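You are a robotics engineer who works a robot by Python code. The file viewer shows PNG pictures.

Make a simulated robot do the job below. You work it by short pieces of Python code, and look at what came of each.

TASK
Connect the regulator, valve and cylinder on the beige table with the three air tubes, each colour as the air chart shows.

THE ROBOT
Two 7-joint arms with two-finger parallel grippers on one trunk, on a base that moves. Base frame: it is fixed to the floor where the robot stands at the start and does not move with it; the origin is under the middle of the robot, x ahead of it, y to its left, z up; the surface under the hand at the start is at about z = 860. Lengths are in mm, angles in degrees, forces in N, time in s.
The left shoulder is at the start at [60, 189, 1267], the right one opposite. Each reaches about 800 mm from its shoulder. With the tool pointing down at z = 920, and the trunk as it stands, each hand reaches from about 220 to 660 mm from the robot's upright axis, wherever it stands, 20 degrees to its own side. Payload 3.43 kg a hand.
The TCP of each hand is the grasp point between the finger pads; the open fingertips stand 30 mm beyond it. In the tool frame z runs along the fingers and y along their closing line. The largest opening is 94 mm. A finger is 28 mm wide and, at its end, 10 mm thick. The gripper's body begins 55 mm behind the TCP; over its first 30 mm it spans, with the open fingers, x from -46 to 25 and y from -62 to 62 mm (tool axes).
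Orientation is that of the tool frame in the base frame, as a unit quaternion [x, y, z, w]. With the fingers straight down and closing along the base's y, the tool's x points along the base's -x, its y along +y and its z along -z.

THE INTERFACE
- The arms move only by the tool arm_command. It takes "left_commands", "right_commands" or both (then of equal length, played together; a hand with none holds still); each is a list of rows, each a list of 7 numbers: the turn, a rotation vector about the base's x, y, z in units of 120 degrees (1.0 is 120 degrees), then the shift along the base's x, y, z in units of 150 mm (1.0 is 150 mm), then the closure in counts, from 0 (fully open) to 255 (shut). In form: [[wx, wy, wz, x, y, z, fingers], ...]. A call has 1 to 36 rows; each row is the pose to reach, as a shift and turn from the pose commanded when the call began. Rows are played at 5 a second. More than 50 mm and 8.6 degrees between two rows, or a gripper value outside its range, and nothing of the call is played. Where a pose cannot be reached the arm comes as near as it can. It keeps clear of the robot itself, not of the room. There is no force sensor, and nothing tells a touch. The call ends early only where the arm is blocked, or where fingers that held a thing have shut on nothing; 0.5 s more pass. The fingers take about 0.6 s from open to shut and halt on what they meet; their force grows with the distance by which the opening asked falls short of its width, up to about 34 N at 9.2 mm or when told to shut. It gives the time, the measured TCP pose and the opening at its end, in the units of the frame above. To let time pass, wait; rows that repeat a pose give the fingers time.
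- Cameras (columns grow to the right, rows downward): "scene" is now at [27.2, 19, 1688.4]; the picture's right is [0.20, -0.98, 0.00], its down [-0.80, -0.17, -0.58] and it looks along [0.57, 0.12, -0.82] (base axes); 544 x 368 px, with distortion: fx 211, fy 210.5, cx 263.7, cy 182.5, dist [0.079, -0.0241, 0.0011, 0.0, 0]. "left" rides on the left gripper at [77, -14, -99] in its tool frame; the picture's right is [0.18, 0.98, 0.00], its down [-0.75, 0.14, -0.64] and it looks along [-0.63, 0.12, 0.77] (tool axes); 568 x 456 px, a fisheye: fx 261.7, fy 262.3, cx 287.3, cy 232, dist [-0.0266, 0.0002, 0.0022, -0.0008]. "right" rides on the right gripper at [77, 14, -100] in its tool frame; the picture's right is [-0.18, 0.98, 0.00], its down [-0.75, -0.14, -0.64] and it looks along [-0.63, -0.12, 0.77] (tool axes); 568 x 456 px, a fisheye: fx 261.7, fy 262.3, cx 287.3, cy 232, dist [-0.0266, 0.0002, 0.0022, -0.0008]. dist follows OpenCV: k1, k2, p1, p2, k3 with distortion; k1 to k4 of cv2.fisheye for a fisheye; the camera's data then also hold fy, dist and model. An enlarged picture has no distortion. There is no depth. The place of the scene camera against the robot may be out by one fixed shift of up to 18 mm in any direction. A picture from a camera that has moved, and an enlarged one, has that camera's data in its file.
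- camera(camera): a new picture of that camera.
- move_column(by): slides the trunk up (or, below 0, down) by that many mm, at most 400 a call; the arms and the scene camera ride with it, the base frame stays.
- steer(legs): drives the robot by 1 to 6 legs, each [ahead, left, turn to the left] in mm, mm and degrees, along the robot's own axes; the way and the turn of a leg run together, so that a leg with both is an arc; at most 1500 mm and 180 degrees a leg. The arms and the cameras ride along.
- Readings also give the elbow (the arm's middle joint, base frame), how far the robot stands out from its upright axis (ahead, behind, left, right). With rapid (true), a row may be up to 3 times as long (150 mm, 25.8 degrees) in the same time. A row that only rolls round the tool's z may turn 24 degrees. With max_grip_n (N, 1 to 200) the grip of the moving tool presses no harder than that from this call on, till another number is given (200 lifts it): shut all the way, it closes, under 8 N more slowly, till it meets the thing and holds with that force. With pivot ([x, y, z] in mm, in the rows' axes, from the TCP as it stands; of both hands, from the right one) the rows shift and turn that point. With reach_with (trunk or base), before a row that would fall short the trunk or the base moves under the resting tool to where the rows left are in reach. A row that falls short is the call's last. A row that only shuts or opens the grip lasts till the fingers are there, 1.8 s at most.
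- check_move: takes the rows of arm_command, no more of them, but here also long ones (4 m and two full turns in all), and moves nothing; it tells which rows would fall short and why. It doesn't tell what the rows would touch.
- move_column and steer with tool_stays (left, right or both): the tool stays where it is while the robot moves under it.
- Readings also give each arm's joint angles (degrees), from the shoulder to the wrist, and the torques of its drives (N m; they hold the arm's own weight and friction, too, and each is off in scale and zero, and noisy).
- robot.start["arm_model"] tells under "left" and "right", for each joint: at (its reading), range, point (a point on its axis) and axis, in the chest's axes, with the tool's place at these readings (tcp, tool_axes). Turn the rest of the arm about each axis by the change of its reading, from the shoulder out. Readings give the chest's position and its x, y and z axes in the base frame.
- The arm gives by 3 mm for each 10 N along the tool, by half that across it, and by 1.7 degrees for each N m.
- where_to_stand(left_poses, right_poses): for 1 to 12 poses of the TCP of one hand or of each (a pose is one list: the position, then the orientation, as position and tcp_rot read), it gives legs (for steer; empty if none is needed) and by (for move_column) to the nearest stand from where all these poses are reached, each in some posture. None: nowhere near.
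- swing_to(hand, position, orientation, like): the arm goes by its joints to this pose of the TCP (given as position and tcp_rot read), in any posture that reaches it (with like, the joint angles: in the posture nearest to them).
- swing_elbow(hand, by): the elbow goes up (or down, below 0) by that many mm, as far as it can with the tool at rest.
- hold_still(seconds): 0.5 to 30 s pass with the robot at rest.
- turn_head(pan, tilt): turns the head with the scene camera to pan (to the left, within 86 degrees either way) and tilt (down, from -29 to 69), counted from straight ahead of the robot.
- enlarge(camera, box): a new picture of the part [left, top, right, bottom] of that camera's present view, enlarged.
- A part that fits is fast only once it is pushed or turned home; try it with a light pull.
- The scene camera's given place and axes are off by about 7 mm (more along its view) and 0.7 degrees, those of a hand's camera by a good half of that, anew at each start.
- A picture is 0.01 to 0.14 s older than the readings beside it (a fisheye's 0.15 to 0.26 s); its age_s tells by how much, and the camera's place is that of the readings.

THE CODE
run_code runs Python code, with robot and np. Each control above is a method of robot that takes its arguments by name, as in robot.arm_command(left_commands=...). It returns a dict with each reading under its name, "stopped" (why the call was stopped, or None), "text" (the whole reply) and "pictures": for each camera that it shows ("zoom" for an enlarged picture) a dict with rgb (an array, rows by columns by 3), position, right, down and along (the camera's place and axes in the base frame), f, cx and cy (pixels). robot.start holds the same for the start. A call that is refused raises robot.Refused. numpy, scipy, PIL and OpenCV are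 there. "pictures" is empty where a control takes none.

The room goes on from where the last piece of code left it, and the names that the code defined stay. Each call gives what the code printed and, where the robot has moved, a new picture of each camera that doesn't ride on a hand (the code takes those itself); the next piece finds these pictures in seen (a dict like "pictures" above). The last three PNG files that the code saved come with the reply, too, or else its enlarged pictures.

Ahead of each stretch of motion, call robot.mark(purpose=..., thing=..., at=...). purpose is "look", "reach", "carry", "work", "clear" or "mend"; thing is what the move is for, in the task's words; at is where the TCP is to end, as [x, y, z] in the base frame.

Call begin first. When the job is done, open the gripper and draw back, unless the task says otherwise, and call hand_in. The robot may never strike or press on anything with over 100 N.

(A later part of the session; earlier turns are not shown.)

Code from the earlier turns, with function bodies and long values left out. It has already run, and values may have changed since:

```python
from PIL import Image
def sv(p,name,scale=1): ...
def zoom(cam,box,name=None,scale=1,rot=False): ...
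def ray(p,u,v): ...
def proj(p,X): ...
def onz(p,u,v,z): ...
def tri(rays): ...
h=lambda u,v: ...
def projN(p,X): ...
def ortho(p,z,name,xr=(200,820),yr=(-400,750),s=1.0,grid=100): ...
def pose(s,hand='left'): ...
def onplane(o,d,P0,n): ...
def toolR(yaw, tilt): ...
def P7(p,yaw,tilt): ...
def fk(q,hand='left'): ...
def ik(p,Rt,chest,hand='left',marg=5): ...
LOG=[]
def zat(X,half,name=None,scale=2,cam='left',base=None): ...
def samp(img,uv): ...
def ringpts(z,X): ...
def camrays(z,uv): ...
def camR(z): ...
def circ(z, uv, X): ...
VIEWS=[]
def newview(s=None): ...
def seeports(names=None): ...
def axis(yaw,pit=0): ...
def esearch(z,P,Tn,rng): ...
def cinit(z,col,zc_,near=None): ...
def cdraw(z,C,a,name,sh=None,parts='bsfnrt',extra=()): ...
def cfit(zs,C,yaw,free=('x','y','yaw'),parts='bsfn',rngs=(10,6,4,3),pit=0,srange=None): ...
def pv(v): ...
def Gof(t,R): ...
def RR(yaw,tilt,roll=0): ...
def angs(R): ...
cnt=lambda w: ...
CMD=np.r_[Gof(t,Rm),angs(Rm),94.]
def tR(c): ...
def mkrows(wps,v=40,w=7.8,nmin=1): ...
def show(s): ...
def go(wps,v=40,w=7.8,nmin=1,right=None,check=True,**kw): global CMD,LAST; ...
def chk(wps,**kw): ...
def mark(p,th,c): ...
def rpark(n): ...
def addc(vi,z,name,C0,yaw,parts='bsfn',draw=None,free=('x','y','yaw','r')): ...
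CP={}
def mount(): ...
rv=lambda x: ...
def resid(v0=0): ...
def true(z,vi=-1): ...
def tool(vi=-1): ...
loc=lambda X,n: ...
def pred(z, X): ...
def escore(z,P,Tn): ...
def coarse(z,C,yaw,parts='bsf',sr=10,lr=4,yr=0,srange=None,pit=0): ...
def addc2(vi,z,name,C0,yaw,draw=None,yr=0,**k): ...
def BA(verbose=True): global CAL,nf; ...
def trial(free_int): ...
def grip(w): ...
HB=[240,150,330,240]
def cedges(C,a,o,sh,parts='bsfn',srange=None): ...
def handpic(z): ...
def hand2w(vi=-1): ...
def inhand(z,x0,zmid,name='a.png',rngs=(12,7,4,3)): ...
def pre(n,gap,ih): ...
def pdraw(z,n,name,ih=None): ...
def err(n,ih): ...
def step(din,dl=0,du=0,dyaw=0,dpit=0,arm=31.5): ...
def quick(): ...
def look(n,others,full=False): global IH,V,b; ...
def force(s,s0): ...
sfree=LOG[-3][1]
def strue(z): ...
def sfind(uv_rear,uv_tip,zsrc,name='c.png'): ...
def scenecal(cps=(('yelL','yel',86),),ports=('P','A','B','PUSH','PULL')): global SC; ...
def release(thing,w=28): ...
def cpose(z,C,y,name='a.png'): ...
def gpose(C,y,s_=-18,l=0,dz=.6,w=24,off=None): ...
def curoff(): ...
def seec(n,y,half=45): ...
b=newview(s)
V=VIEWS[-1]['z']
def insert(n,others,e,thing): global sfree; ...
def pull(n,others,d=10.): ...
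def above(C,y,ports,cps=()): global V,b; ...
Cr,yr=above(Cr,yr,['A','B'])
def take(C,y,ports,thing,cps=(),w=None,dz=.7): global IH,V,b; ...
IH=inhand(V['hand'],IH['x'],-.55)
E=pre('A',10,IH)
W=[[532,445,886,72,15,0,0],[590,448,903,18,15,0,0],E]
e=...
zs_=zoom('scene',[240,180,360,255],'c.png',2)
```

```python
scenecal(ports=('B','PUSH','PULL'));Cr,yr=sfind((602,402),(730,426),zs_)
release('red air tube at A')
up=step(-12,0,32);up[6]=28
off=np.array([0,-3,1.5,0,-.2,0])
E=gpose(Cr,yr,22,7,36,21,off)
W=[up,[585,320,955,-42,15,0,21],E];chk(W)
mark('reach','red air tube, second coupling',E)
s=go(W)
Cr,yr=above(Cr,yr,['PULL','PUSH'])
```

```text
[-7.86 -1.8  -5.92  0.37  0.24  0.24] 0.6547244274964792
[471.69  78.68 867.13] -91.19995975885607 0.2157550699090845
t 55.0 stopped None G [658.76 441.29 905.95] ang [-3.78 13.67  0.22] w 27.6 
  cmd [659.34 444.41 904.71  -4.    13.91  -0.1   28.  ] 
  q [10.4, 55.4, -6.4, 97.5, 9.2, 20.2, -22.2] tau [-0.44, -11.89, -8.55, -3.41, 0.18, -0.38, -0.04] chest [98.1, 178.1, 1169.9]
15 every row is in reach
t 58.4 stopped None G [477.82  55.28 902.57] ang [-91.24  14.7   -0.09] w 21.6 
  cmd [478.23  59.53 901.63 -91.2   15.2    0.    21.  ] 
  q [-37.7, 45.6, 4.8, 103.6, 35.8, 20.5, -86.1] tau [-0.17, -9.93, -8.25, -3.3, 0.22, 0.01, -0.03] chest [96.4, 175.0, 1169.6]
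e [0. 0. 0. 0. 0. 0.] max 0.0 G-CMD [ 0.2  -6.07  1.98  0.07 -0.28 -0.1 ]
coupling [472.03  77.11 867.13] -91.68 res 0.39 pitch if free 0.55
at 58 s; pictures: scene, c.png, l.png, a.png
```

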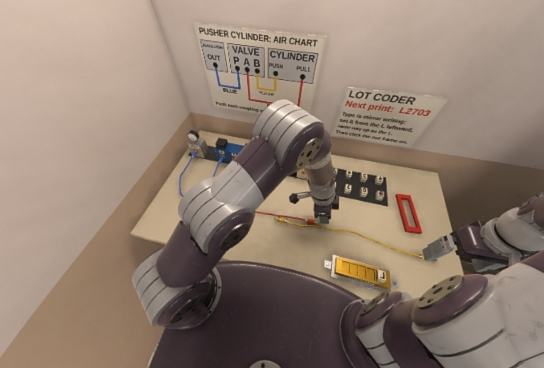

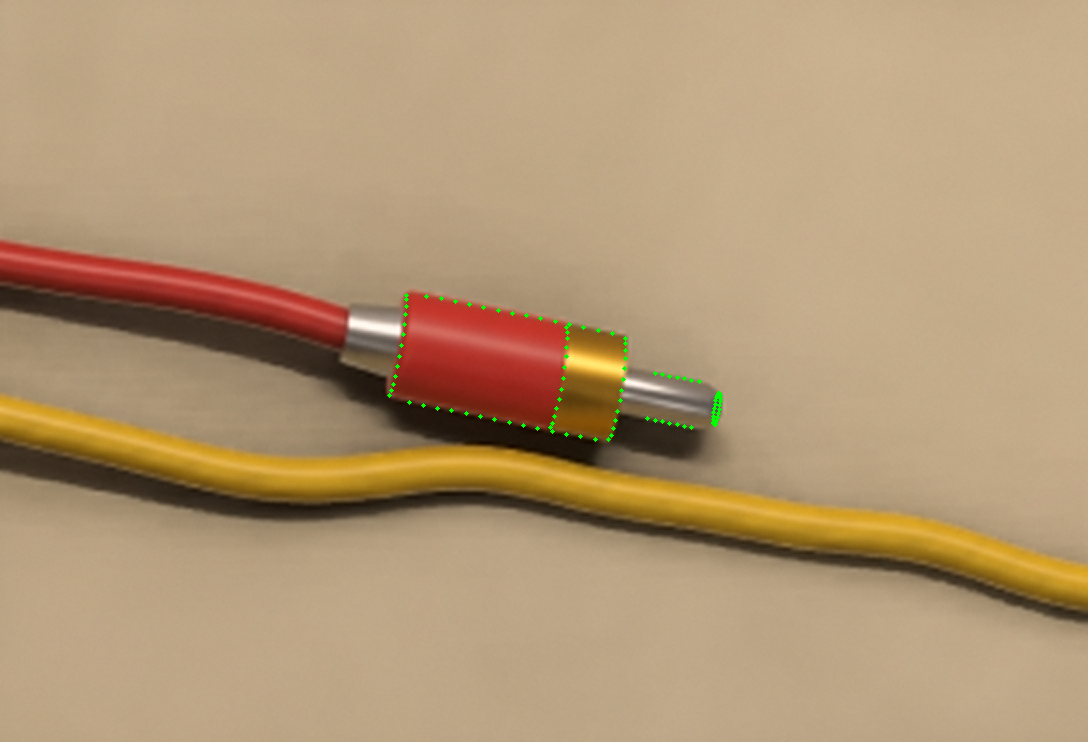

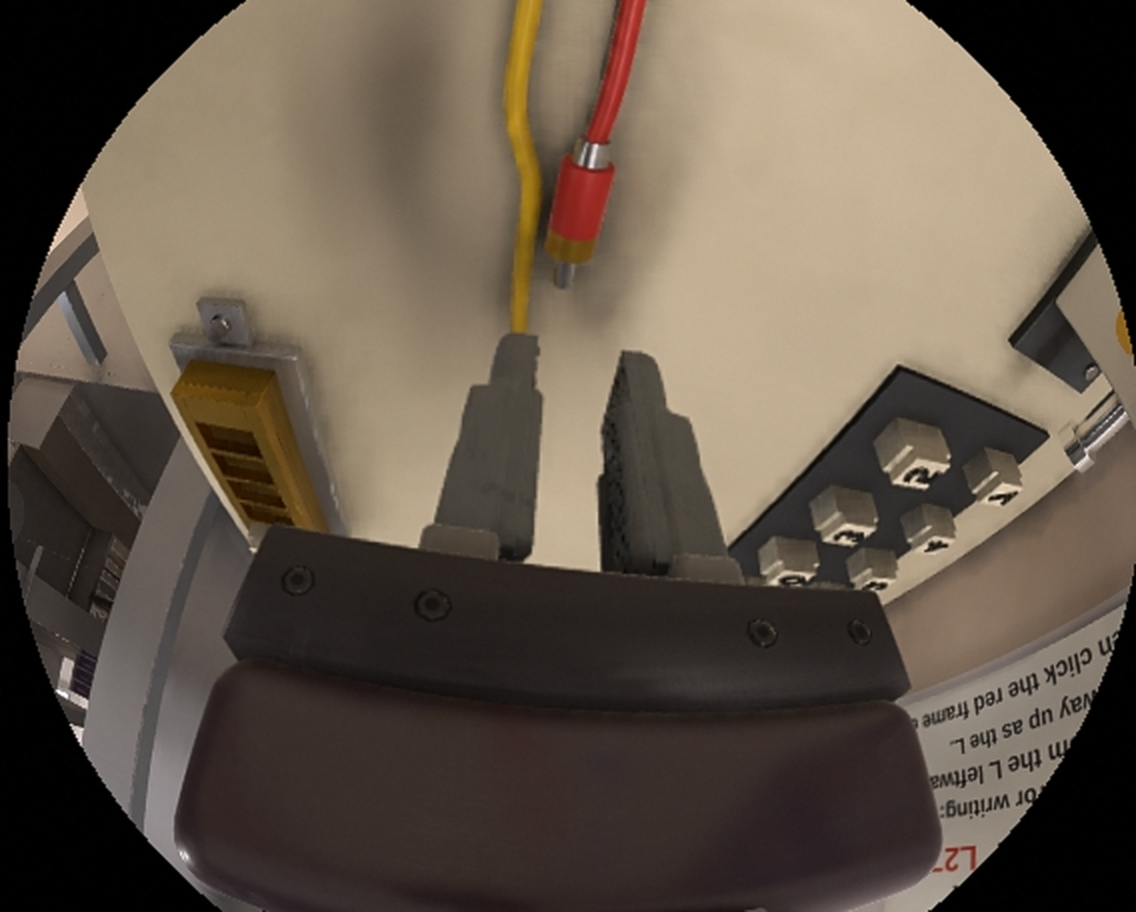

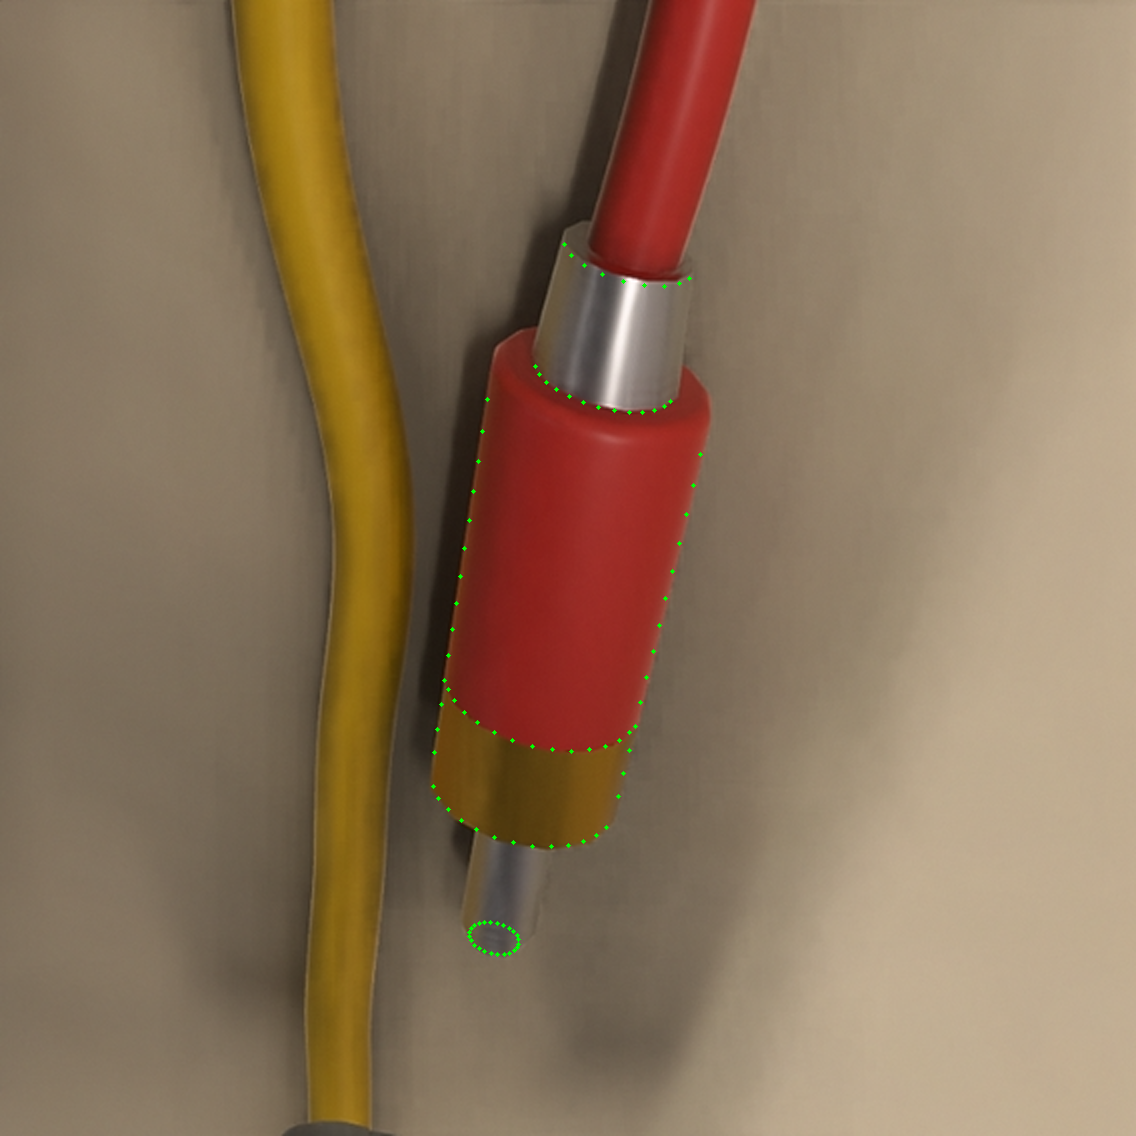

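```python
def zfit(z,vi,C,y):
    q=true(z,vi);g=cfit([q],np.array(C,float),y,free=('x','y','z','yaw'),parts='sfF',rngs=(6,4,3));g2=cfit([q],np.array(C,float),y,free=('x','y','z','yaw','pit'),parts='bsfF',rngs=(6,4,3))
    return round(g['z']-CAL['zc'],2),round(g2['z']-CAL['zc'],2),round(g2['pit'],2)
print('blueL',zfit(VIEWS[2]['z']['blueL'],2,CP['blueL'],89),zfit(VIEWS[4]['z']['blueL'],4,CP['blueL'],89))
print('redL',zfit(VIEWS[2]['z']['redL'],2,CP['redL'],87))
for j,v in enumerate(VIEWS):
    if 'c' in v['z'] and 300<v['b']['position'][1]<345 and v['b']['along'][1]>0:print(j,zfit(v['z']['c'],j,[524.1,457,867.1],80.7))
print('now',zfit(V['c'],-1,Cr,yr))
def sources(s_=None):
    s_=s_ or LAST;tt,RR_,_=fk(s_['left_joint angles']);CA=np.array(s_['chest axes']).T
    return Gof(*pose(s_)),Gof(CA@tt+s_['chest position'],CA@RR_)
dd=[]
for j,v in enumerate(VIEWS[:-1]):
    if j>1 and not v.get('load'):
        G=Gof(*tool(j));a_,b_=sources(v['s']);c_=[c for c,s_ in LOG if s_ is v['s']][0];dd.append(np.r_[G-a_,G-b_,G-c_[:3]])
print(np.array(dd));print(np.mean(dd,0),np.std(dd,0));print(Gof(*tool()),sources(),CMD)
for uv in[(283,0),(305,200),(355,400),(373,540),(357,700),(348,900),(338,1020),(340,1120)]:
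    X=onz(true(V['c']),*h(*uv),CAL['zc']-4.4)-Cr;print(round(X@axis(yr),1),round(X@axis(yr+90),1))
for uv in[(700,459),(750,467),(800,472),(850,488)]:
    X=onz(strue(zs_),*h(*uv),CAL['zc']-4.4)-Cr;print(round(X@axis(yr),1),round(X@axis(yr+90),1))
```

```text
blueL (np.float64(-0.49), np.float64(-0.97), np.float64(0.28)) (np.float64(0.17), np.float64(-0.96), np.float64(0.94))
redL (np.float64(0.21), np.float64(0.08), np.float64(-0.95))
20 (np.float64(-0.48), np.float64(-2.32), np.float64(1.15))
21 (np.float64(-0.35), np.float64(-1.81), np.float64(1.07))
now (np.float64(0.7), np.float64(2.75), np.float64(-2.72))
[[ 1.19 -0.93  0.67  2.79 -0.51 -0.41  0.25 -3.17  0.45]
 [-0.02 -0.68  3.21  1.97 -0.01  2.43 -0.27 -4.11  3.99]
 [ 0.62 -1.86  0.5   2.15 -1.61  0.72  0.12 -4.73  3.16]
 [ 1.05 -0.48 -0.28  2.17 -0.66 -0.44  0.72 -3.55  2.39]
 [ 0.94 -0.47  0.21  2.43 -0.32 -0.8  -0.99 -2.01  1.72]
 [-0.9  -0.87 -0.83 -0.78  0.03 -0.06 -1.32 -2.25  1.  ]
 [ 0.12 -2.   -0.08  1.77  1.35 -2.64 -0.88 -2.36  0.55]
 [ 0.65  1.01  0.95  1.99  0.67 -0.03  0.17 -2.71  1.11]
 [ 1.13 -2.83 -0.45  0.43 -3.39 -0.77  0.58 -6.23  1.15]
 [-0.17 -0.08  0.13  2.55 -0.63  0.8   0.72 -3.48  0.98]
 [ 0.54  0.22  0.02  1.2   0.04 -0.25 -1.24 -0.88  1.13]
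 [-1.66  1.23 -0.3   0.04  1.33  0.56 -1.53 -1.84  0.76]
 [ 0.29 -1.96  0.27  3.54  0.24  0.52  0.17 -4.85  3.47]
 [-0.65  0.03  1.38  3.17  1.    0.84 -1.22 -2.87  4.38]
 [-1.07  0.31 -0.27  2.97  1.38 -0.81 -1.73 -2.19  2.73]
 [ 1.38 -0.92  0.3   3.05  1.48 -1.48 -0.93 -2.17  0.59]
 [-2.47 -0.42  0.78 -0.34 -0.12 -0.65 -1.95 -2.24  0.59]]
[ 0.06 -0.63  0.36  1.83  0.02 -0.14 -0.55 -3.04  1.77] [1.06 1.05 0.89 1.25 1.2  1.08 0.87 1.29 1.27]
[478.42  53.46 903.61] (array([477.82,  55.28, 902.57]), array([476.43,  52.04, 903.59])) [478.23  59.53 901.63 -91.2   15.2    0.    21.  ]
-44.0 -22.8
-34.2 -20.7
-23.2 -16.3
-14.2 -14.0
-1.9 -13.8
16.1 -12.7
28.8 -12.3
40.4 -10.9
3.2 -14.1
22.7 -13.0
42.0 -10.7
61.5 -13.0
at 58 s; pictures: none, as the robot has not moved
```

```python
off=np.array([.2,-6,1.4,.05,-.15,0])
W=[gpose(Cr,yr,30.5,14,14,21,off),gpose(Cr,yr,30.5,13.5,.9,21,off),gpose(Cr,yr,29.5,5,.8,21,off),gpose(Cr,yr,20,-.3,.8,21,off),gpose(Cr,yr,-19,-.3,.6,21,off)]
mark('reach','red air tube, second coupling',W[-1])
s=go(W,v=11)
C2,y2=above(Cr,yr,['PULL']);G,Rh=hand2w();rel=Rh.T@(C2-G);print('shoulder in hand',rel,G,sources(),zfit(V['c'],-1,C2,y2))
```

```text
t 61.0 stopped None G [471.99  98.9  865.99] ang [-91.64  14.87  -0.03] w 21.6 
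  cmd [472.09 102.11 866.33 -91.73  15.15   0.    21.  ] 
  q [-32.8, 42.7, 16.4, 103.1, 53.3, 15.9, -109.7] tau [0.11, -9.0, -6.86, -1.58, -0.09, 0.09, 0.06] chest [96.3, 174.8, 1169.6]
e [0. 0. 0. 0. 0. 0.] max 0.0 G-CMD [ 0.64 -4.18  1.12  0.07 -0.16 -0.05]
coupling [472.29  80.02 867.13] -91.93 res 0.68 pitch if free 0.41
shoulder in hand [17.92  0.08 -0.31] [472.73  97.93 867.45] (array([471.99,  98.9 , 865.99]), array([471.23,  96.2 , 867.68])) (np.float64(0.34), np.float64(-1.56), np.float64(1.46))
at 61 s; pictures: scene, l.png, a.png
```

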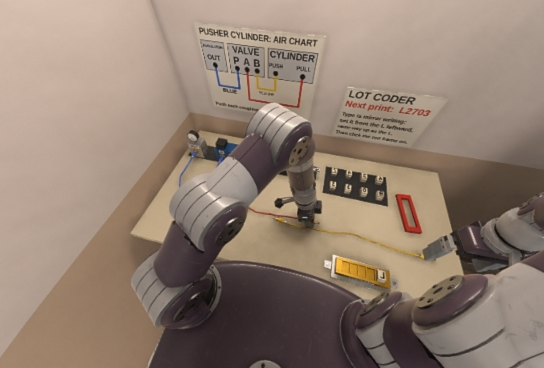

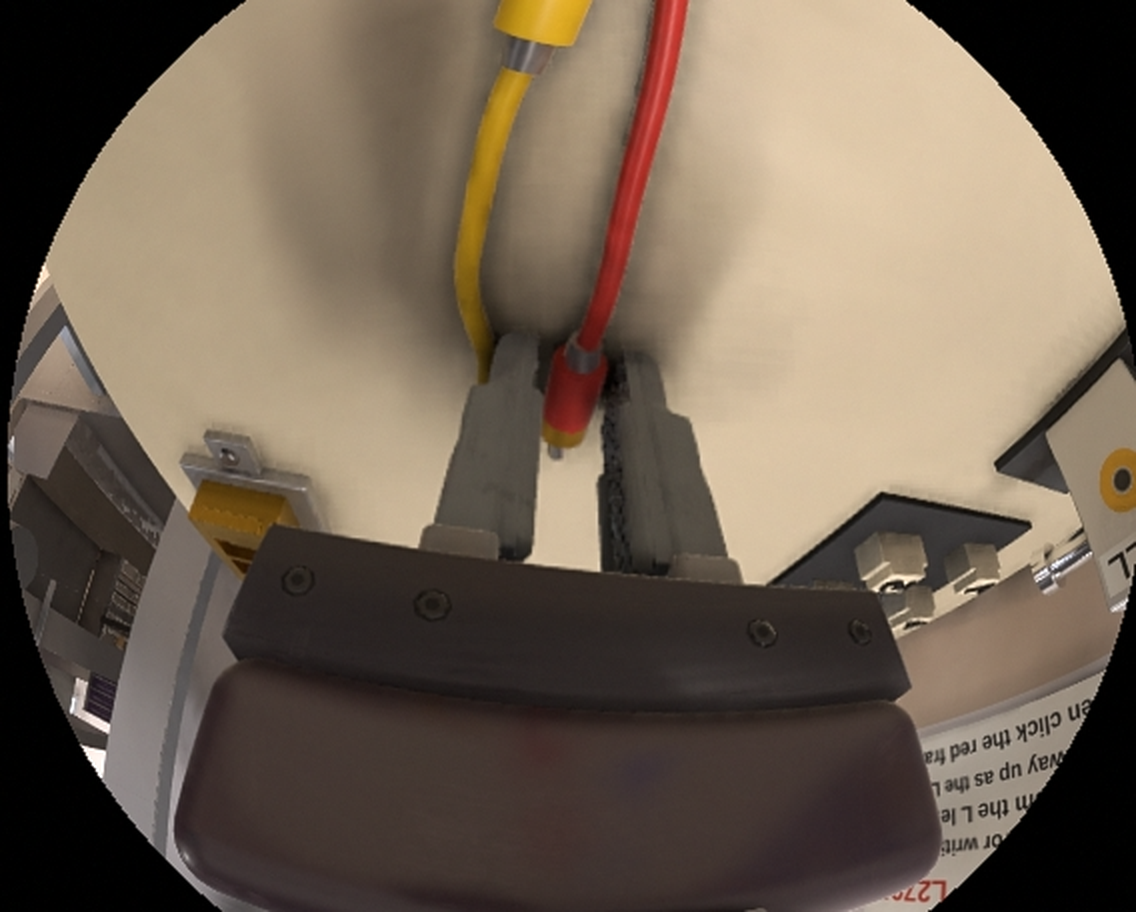

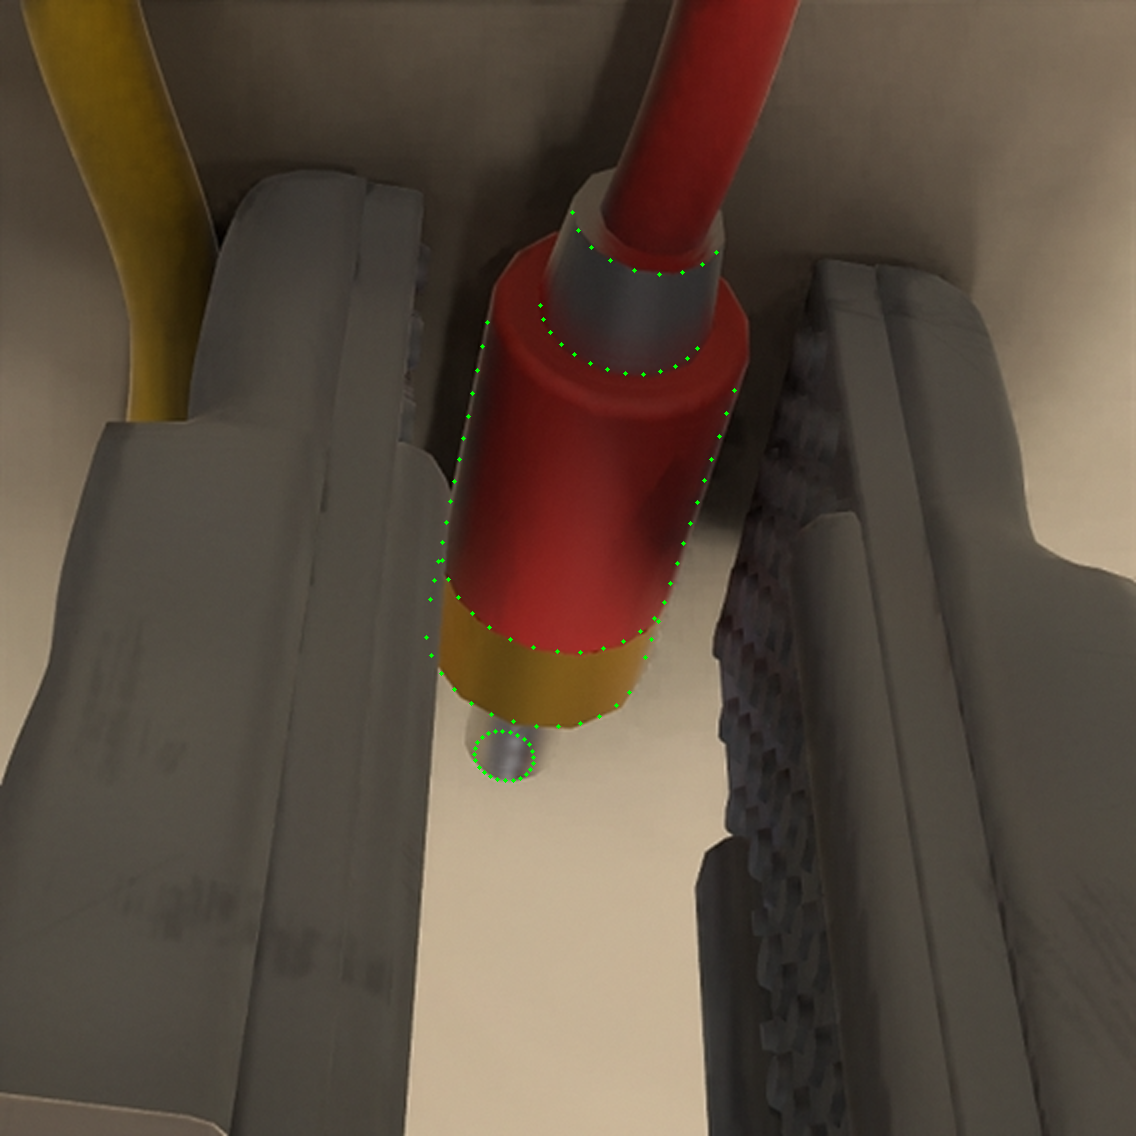

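```python
s=grip(0);assert 12.5<s['left_gripper_width']<15
z=zoom('left',HB);IH=inhand(z,[18,0,0,0],0.)
DOFF=np.array([-1.2,-3,.8,.15,-.25,.1])
E=pre('PULL',10,IH)
W=[[480,108,890,-82,15,0,0],[560,142,905,-30,15,0,0],E];chk(W)
mark('carry','red air tube to cylinder PULL',E)
s=go(W,v=32)
e=look('PULL',['PUSH','B']);sv(b,'l.png',2)
```

```text
t 61.6 stopped None G [471.99  99.1  865.99] ang [-91.64  14.87  -0.03] w 13.6 
  cmd [472.09 102.11 866.33 -91.73  15.15   0.     0.  ] 
  q [-32.9, 42.8, 16.3, 103.2, 53.0, 15.9, -109.3] tau [-0.83, -8.65, -7.05, -1.49, -0.01, 0.3, 0.06] chest [96.4, 175.2, 1169.6]
in hand: shoulder,y,yaw,pitch [19.48  0.06 -0.06  0.19] res 0.41 tip [33.48  0.02  0.11]
13 every row is in reach
t 64.8 stopped None G [621.72 148.63 903.97] ang [-3.68 14.72  0.13] w 13.7 
  cmd [620.39 151.66 903.7   -3.64  15.06  -0.1    0.  ] 
  q [-27.4, 58.1, -9.6, 97.3, -16.6, 21.5, 38.9] tau [-0.37, -11.79, -9.02, -3.71, -0.03, -0.38, 0.01] chest [96.7, 175.3, 1169.6]
PUSH [671.24 285.34 901.1 ] 11.507 0.04 237
B [677.47 385.73 900.42] 11.545 0.059 312
e [ 0.93 -0.1   0.54  0.01 -0.01 -0.02] max 0.7 G-CMD [ 2.19 -3.85  0.71 -0.02 -0.35  0.16]
in hand: shoulder,y,yaw,pitch [19.48 -0.03 -0.72  0.55] res 0.51 tip [33.47 -0.45  0.32]
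tip rel. to port (in,left,up), yaw, pitch: [-6.57 -1.21  0.06 -0.83  0.26]
at 65 s; pictures: scene, a.png, b.png, l.png
```

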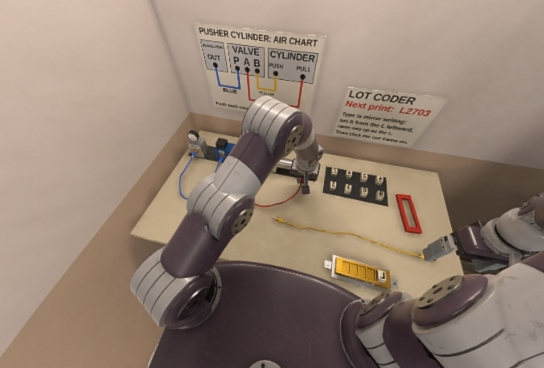

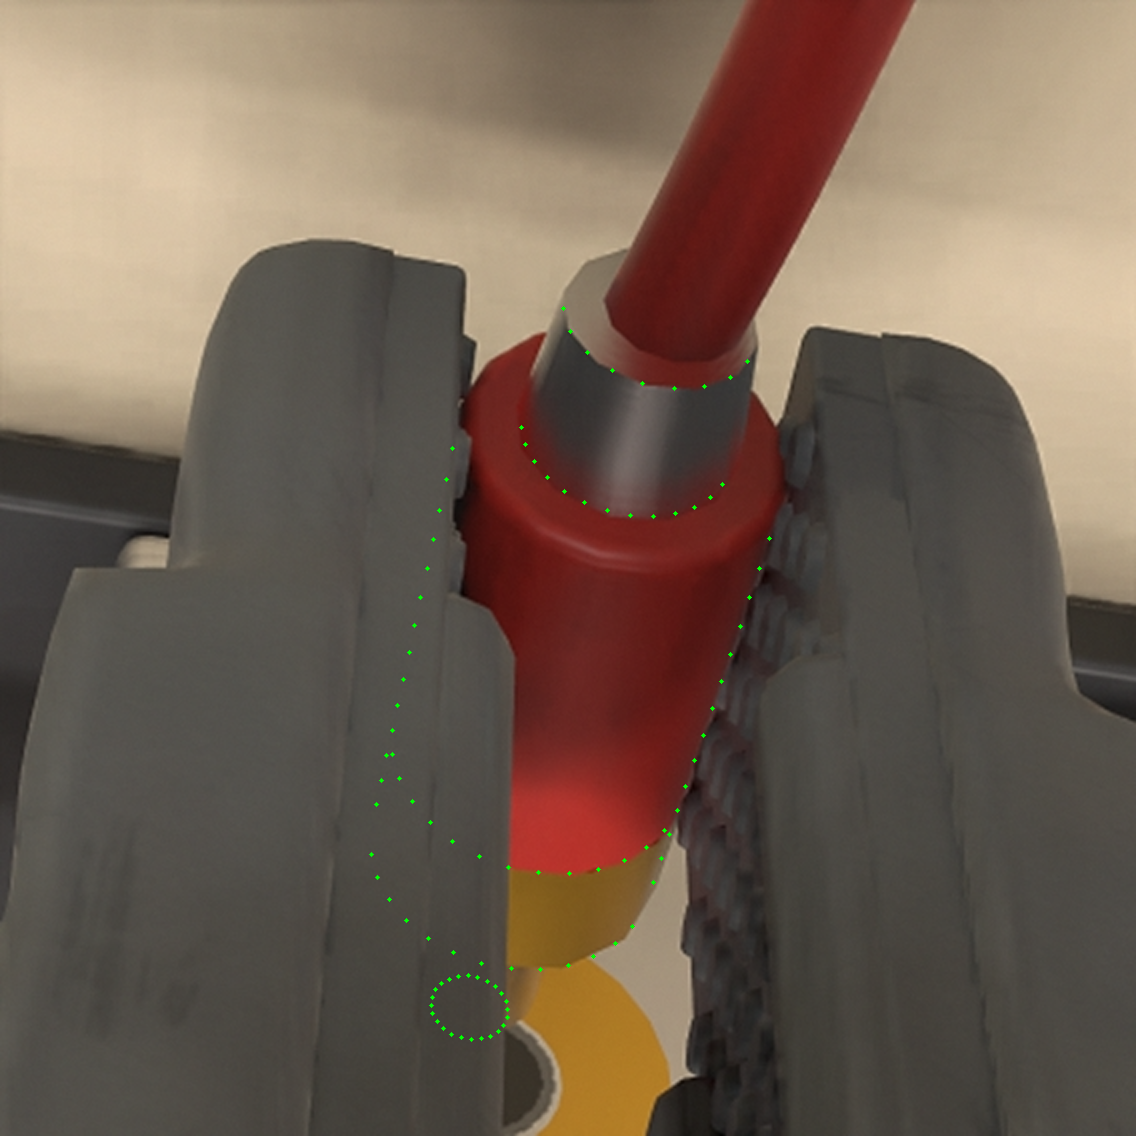

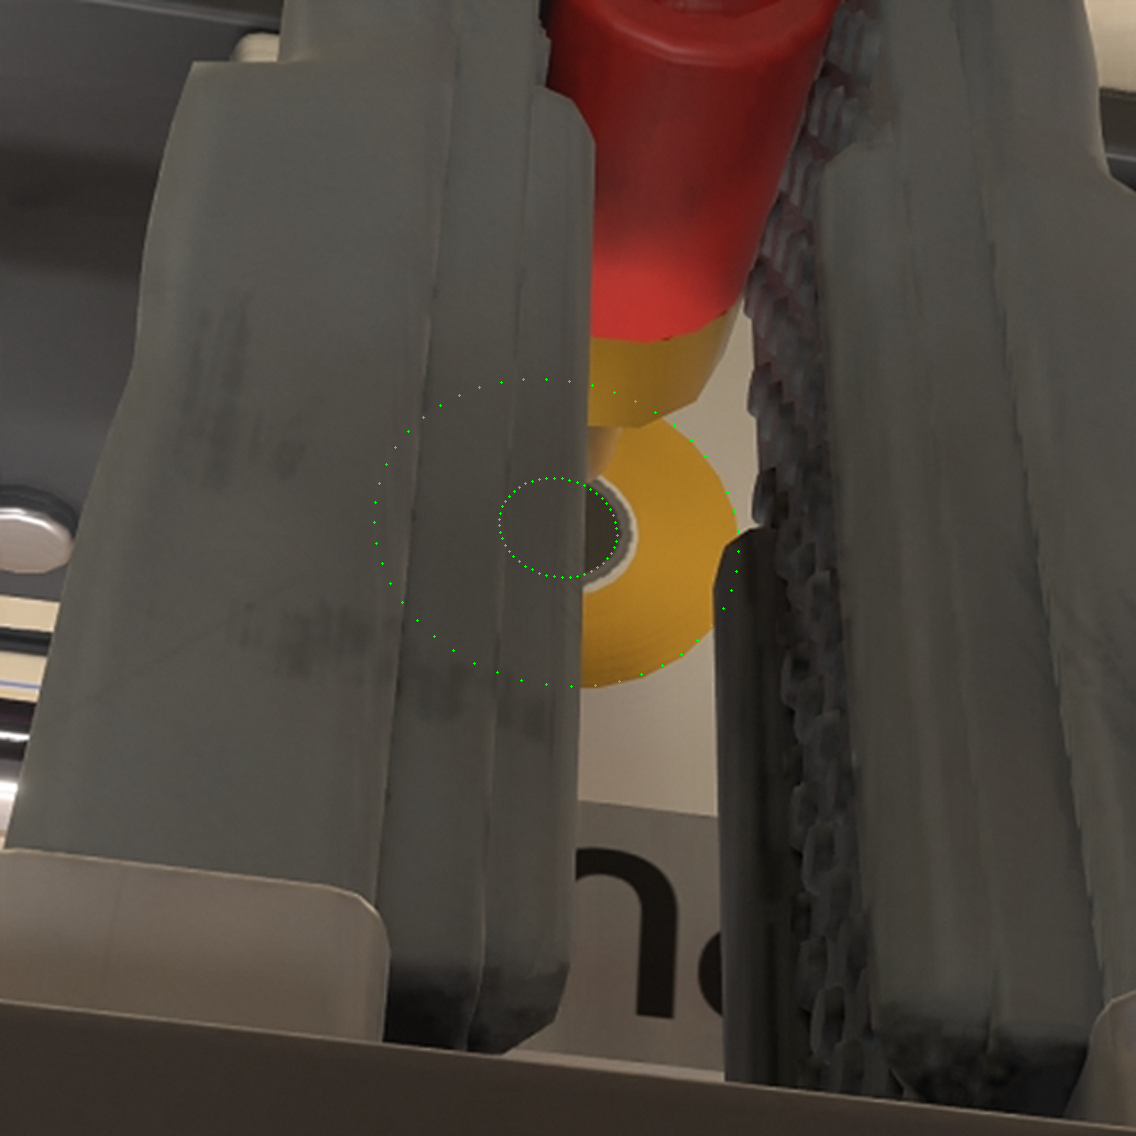

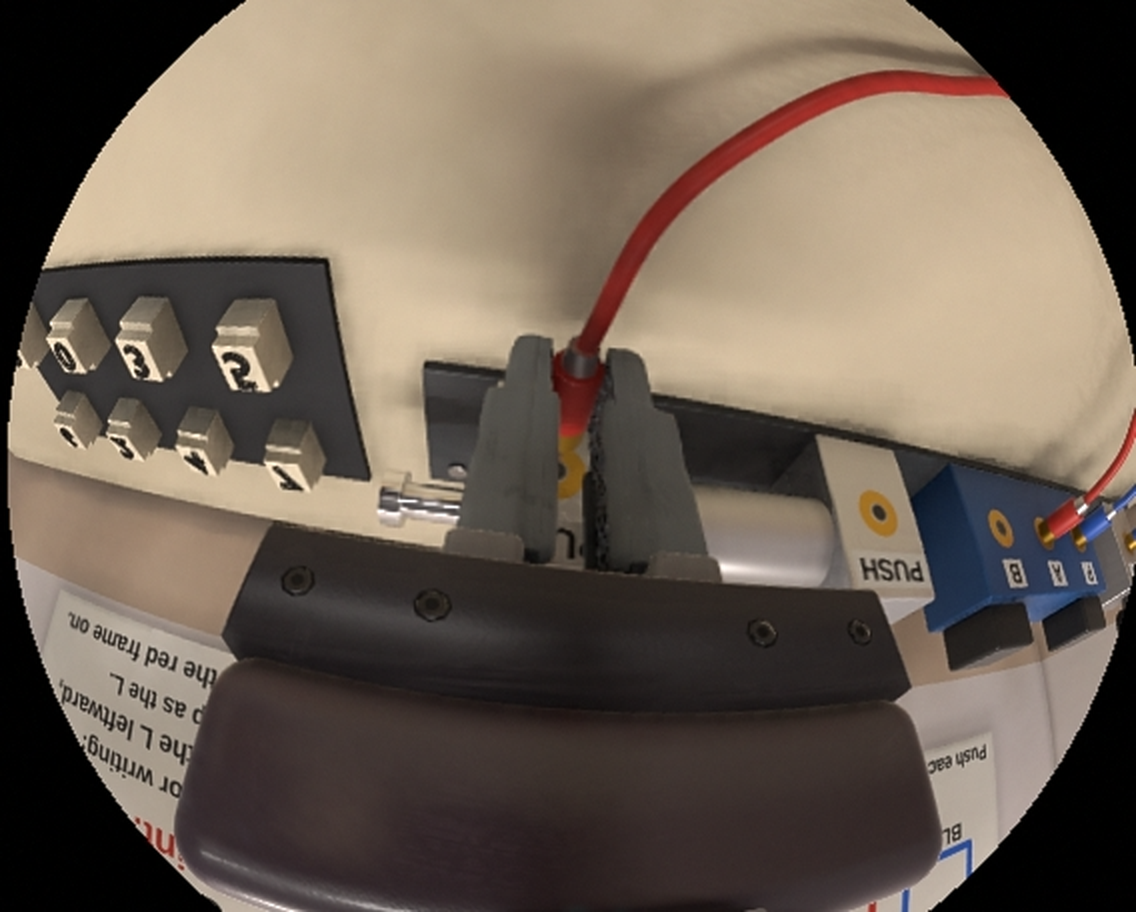

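```python
e[4]=0;e[3]=-.6
e=insert('PULL',['PUSH','B'],e,'red air tube into cylinder PULL')
if e[0]>13: e=pull('PULL',['PUSH','B'],10.8)
zs_=zoom('scene',[255,185,375,260],'c.png',2)
```

```text
t 65.9 stopped None G [625.77 148.1  904.66] ang [-3.33 14.6   0.2 ] w 13.6 
  cmd [624.51 152.29 903.84  -3.22  15.06  -0.1    0.  ] 
  q [-27.3, 58.6, -9.7, 96.4, -16.4, 22.2, 38.9] tau [-0.41, -11.62, -8.97, -3.95, -0.05, -0.34, 0.03] chest [96.8, 175.2, 1169.6]
PUSH [671.2  284.73 902.98] 11.427 0.039 234
B [677.37 384.11 902.43] 11.423 0.058 309
e [-0.18 -0.63 -0.42 -0.01  0.01  0.  ] max 0.5 G-CMD [ 1.11 -3.86  0.13 -0.1  -0.36  0.28]
in hand: shoulder,y,yaw,pitch [19.49 -0.05 -0.84  0.62] res 0.5 tip [33.49 -0.54  0.36]
tip rel. to port (in,left,up), yaw, pitch: [-3.56 -0.28 -0.35 -0.6   0.32]
t 67.8 stopped None G [640.31 147.85 904.92] ang [-3.37 14.25 -0.16] w 13.6 
  cmd [648.04 151.11 904.68  -3.22  15.06  -0.1    0.  ] 
  q [-26.2, 61.0, -10.6, 91.6, -13.0, 25.1, 34.4] tau [2.71, -12.79, -11.63, -7.23, -0.83, -1.72, 0.11] chest [94.8, 176.4, 1169.0]
force by hand (in,left,up) [ 9.87  2.85 -0.98]
PUSH [671.05 282.33 903.56] 11.363 0.031 225
B [677.24 382.01 902.3 ] 11.42 0.052 303
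e [-0.63  0.98 -0.41  0.06  0.   -0.03] max 1.2 G-CMD [-6.92 -3.36  0.37 -0.15 -0.6   0.04]
in hand: shoulder,y,yaw,pitch [19.46  0.02 -0.5   0.53] res 0.53 tip [33.46 -0.27  0.31]
tip rel. to port (in,left,up), yaw, pitch: [11.92  0.23  0.55 -0.31 -0.01]
at 68 s; pictures: scene, a.png, b.png, c.png
```

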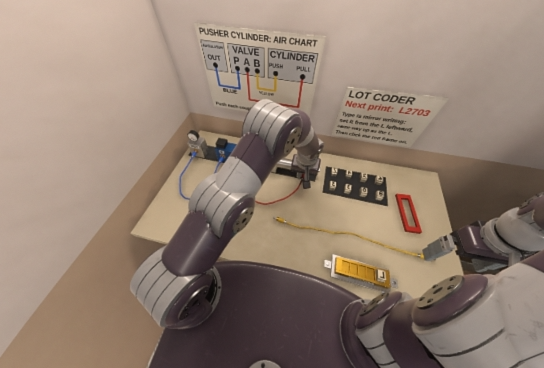

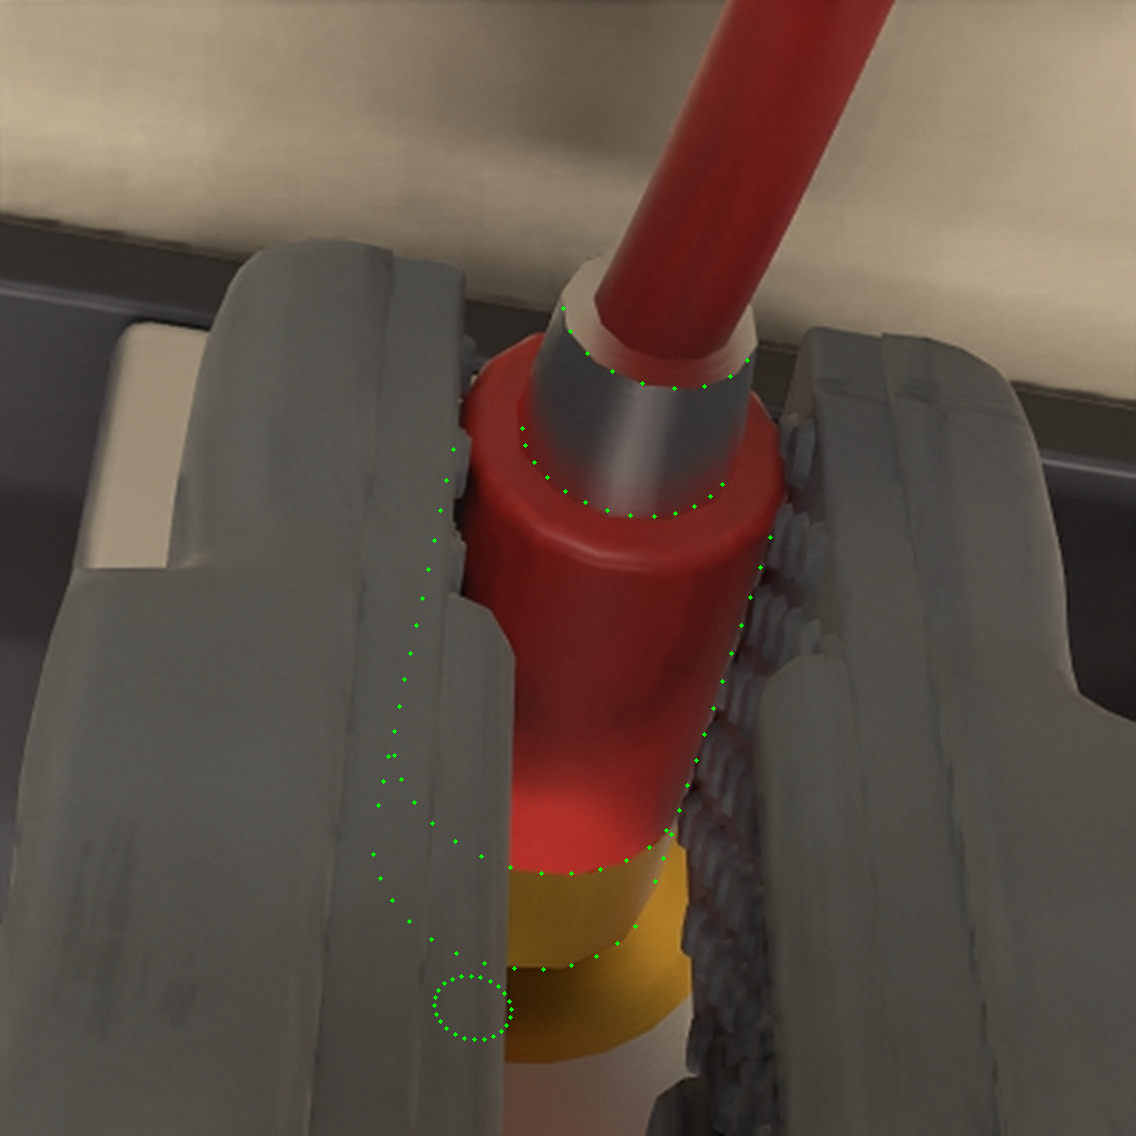

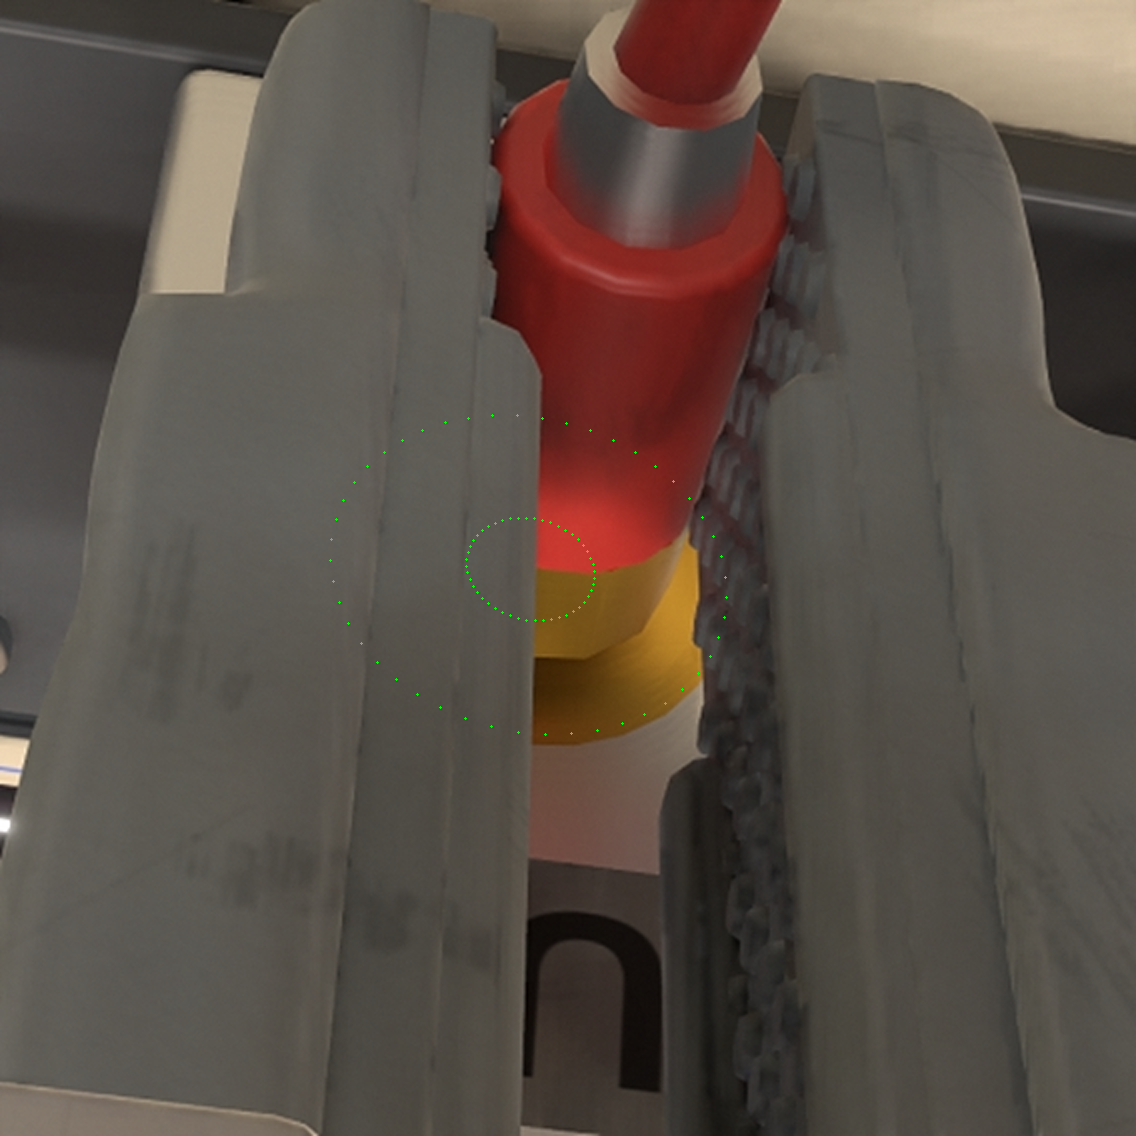

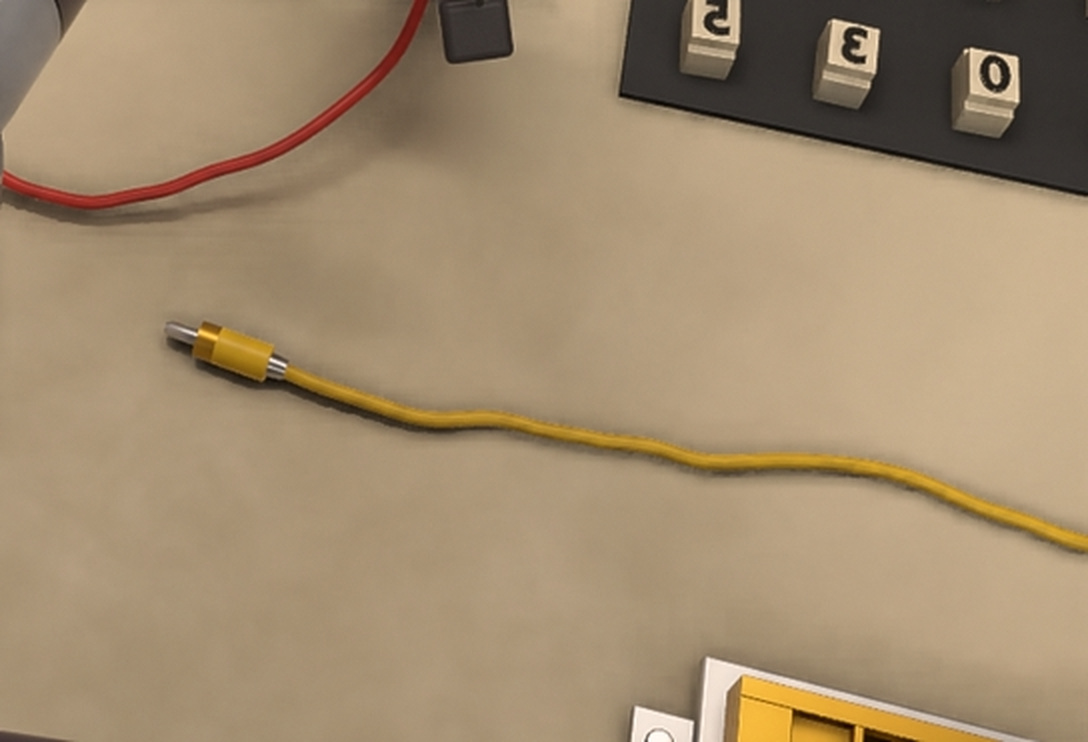

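```python
s=go([step(6,-.3,0)],v=4.5);force(s,sfree);e=look('PULL',['PUSH','B']);VIEWS[-1]['load']=True
```

```text
t 68.6 stopped None G [642.56 148.89 904.3 ] ang [-3.47 14.14 -0.03] w 13.6 
  cmd [654.01 150.44 904.68  -3.22  15.06  -0.1    0.  ] 
  q [-25.9, 61.8, -10.8, 90.3, -12.2, 26.2, 33.3] tau [4.1, -14.3, -13.23, -9.11, -1.61, -3.36, 0.19] chest [92.5, 177.2, 1171.0]
force by hand (in,left,up) [18.73  3.36 -3.34]
PUSH [671.23 285.23 901.22] 11.564 0.048 225
B [677.49 386.14 900.47] 11.597 0.073 303
e [ 1.34  0.59  0.13  0.02 -0.01 -0.02] max 1.0 G-CMD [-10.81  -3.15   0.39  -0.16  -0.94   0.06]
in hand: shoulder,y,yaw,pitch [19.44 -0.05 -0.71  0.52] res 0.58 tip [33.44 -0.47  0.3 ]
tip rel. to port (in,left,up), yaw, pitch: [14.   -0.3   0.37 -0.54 -0.36]
at 69 s; pictures: scene, a.png, b.png
```

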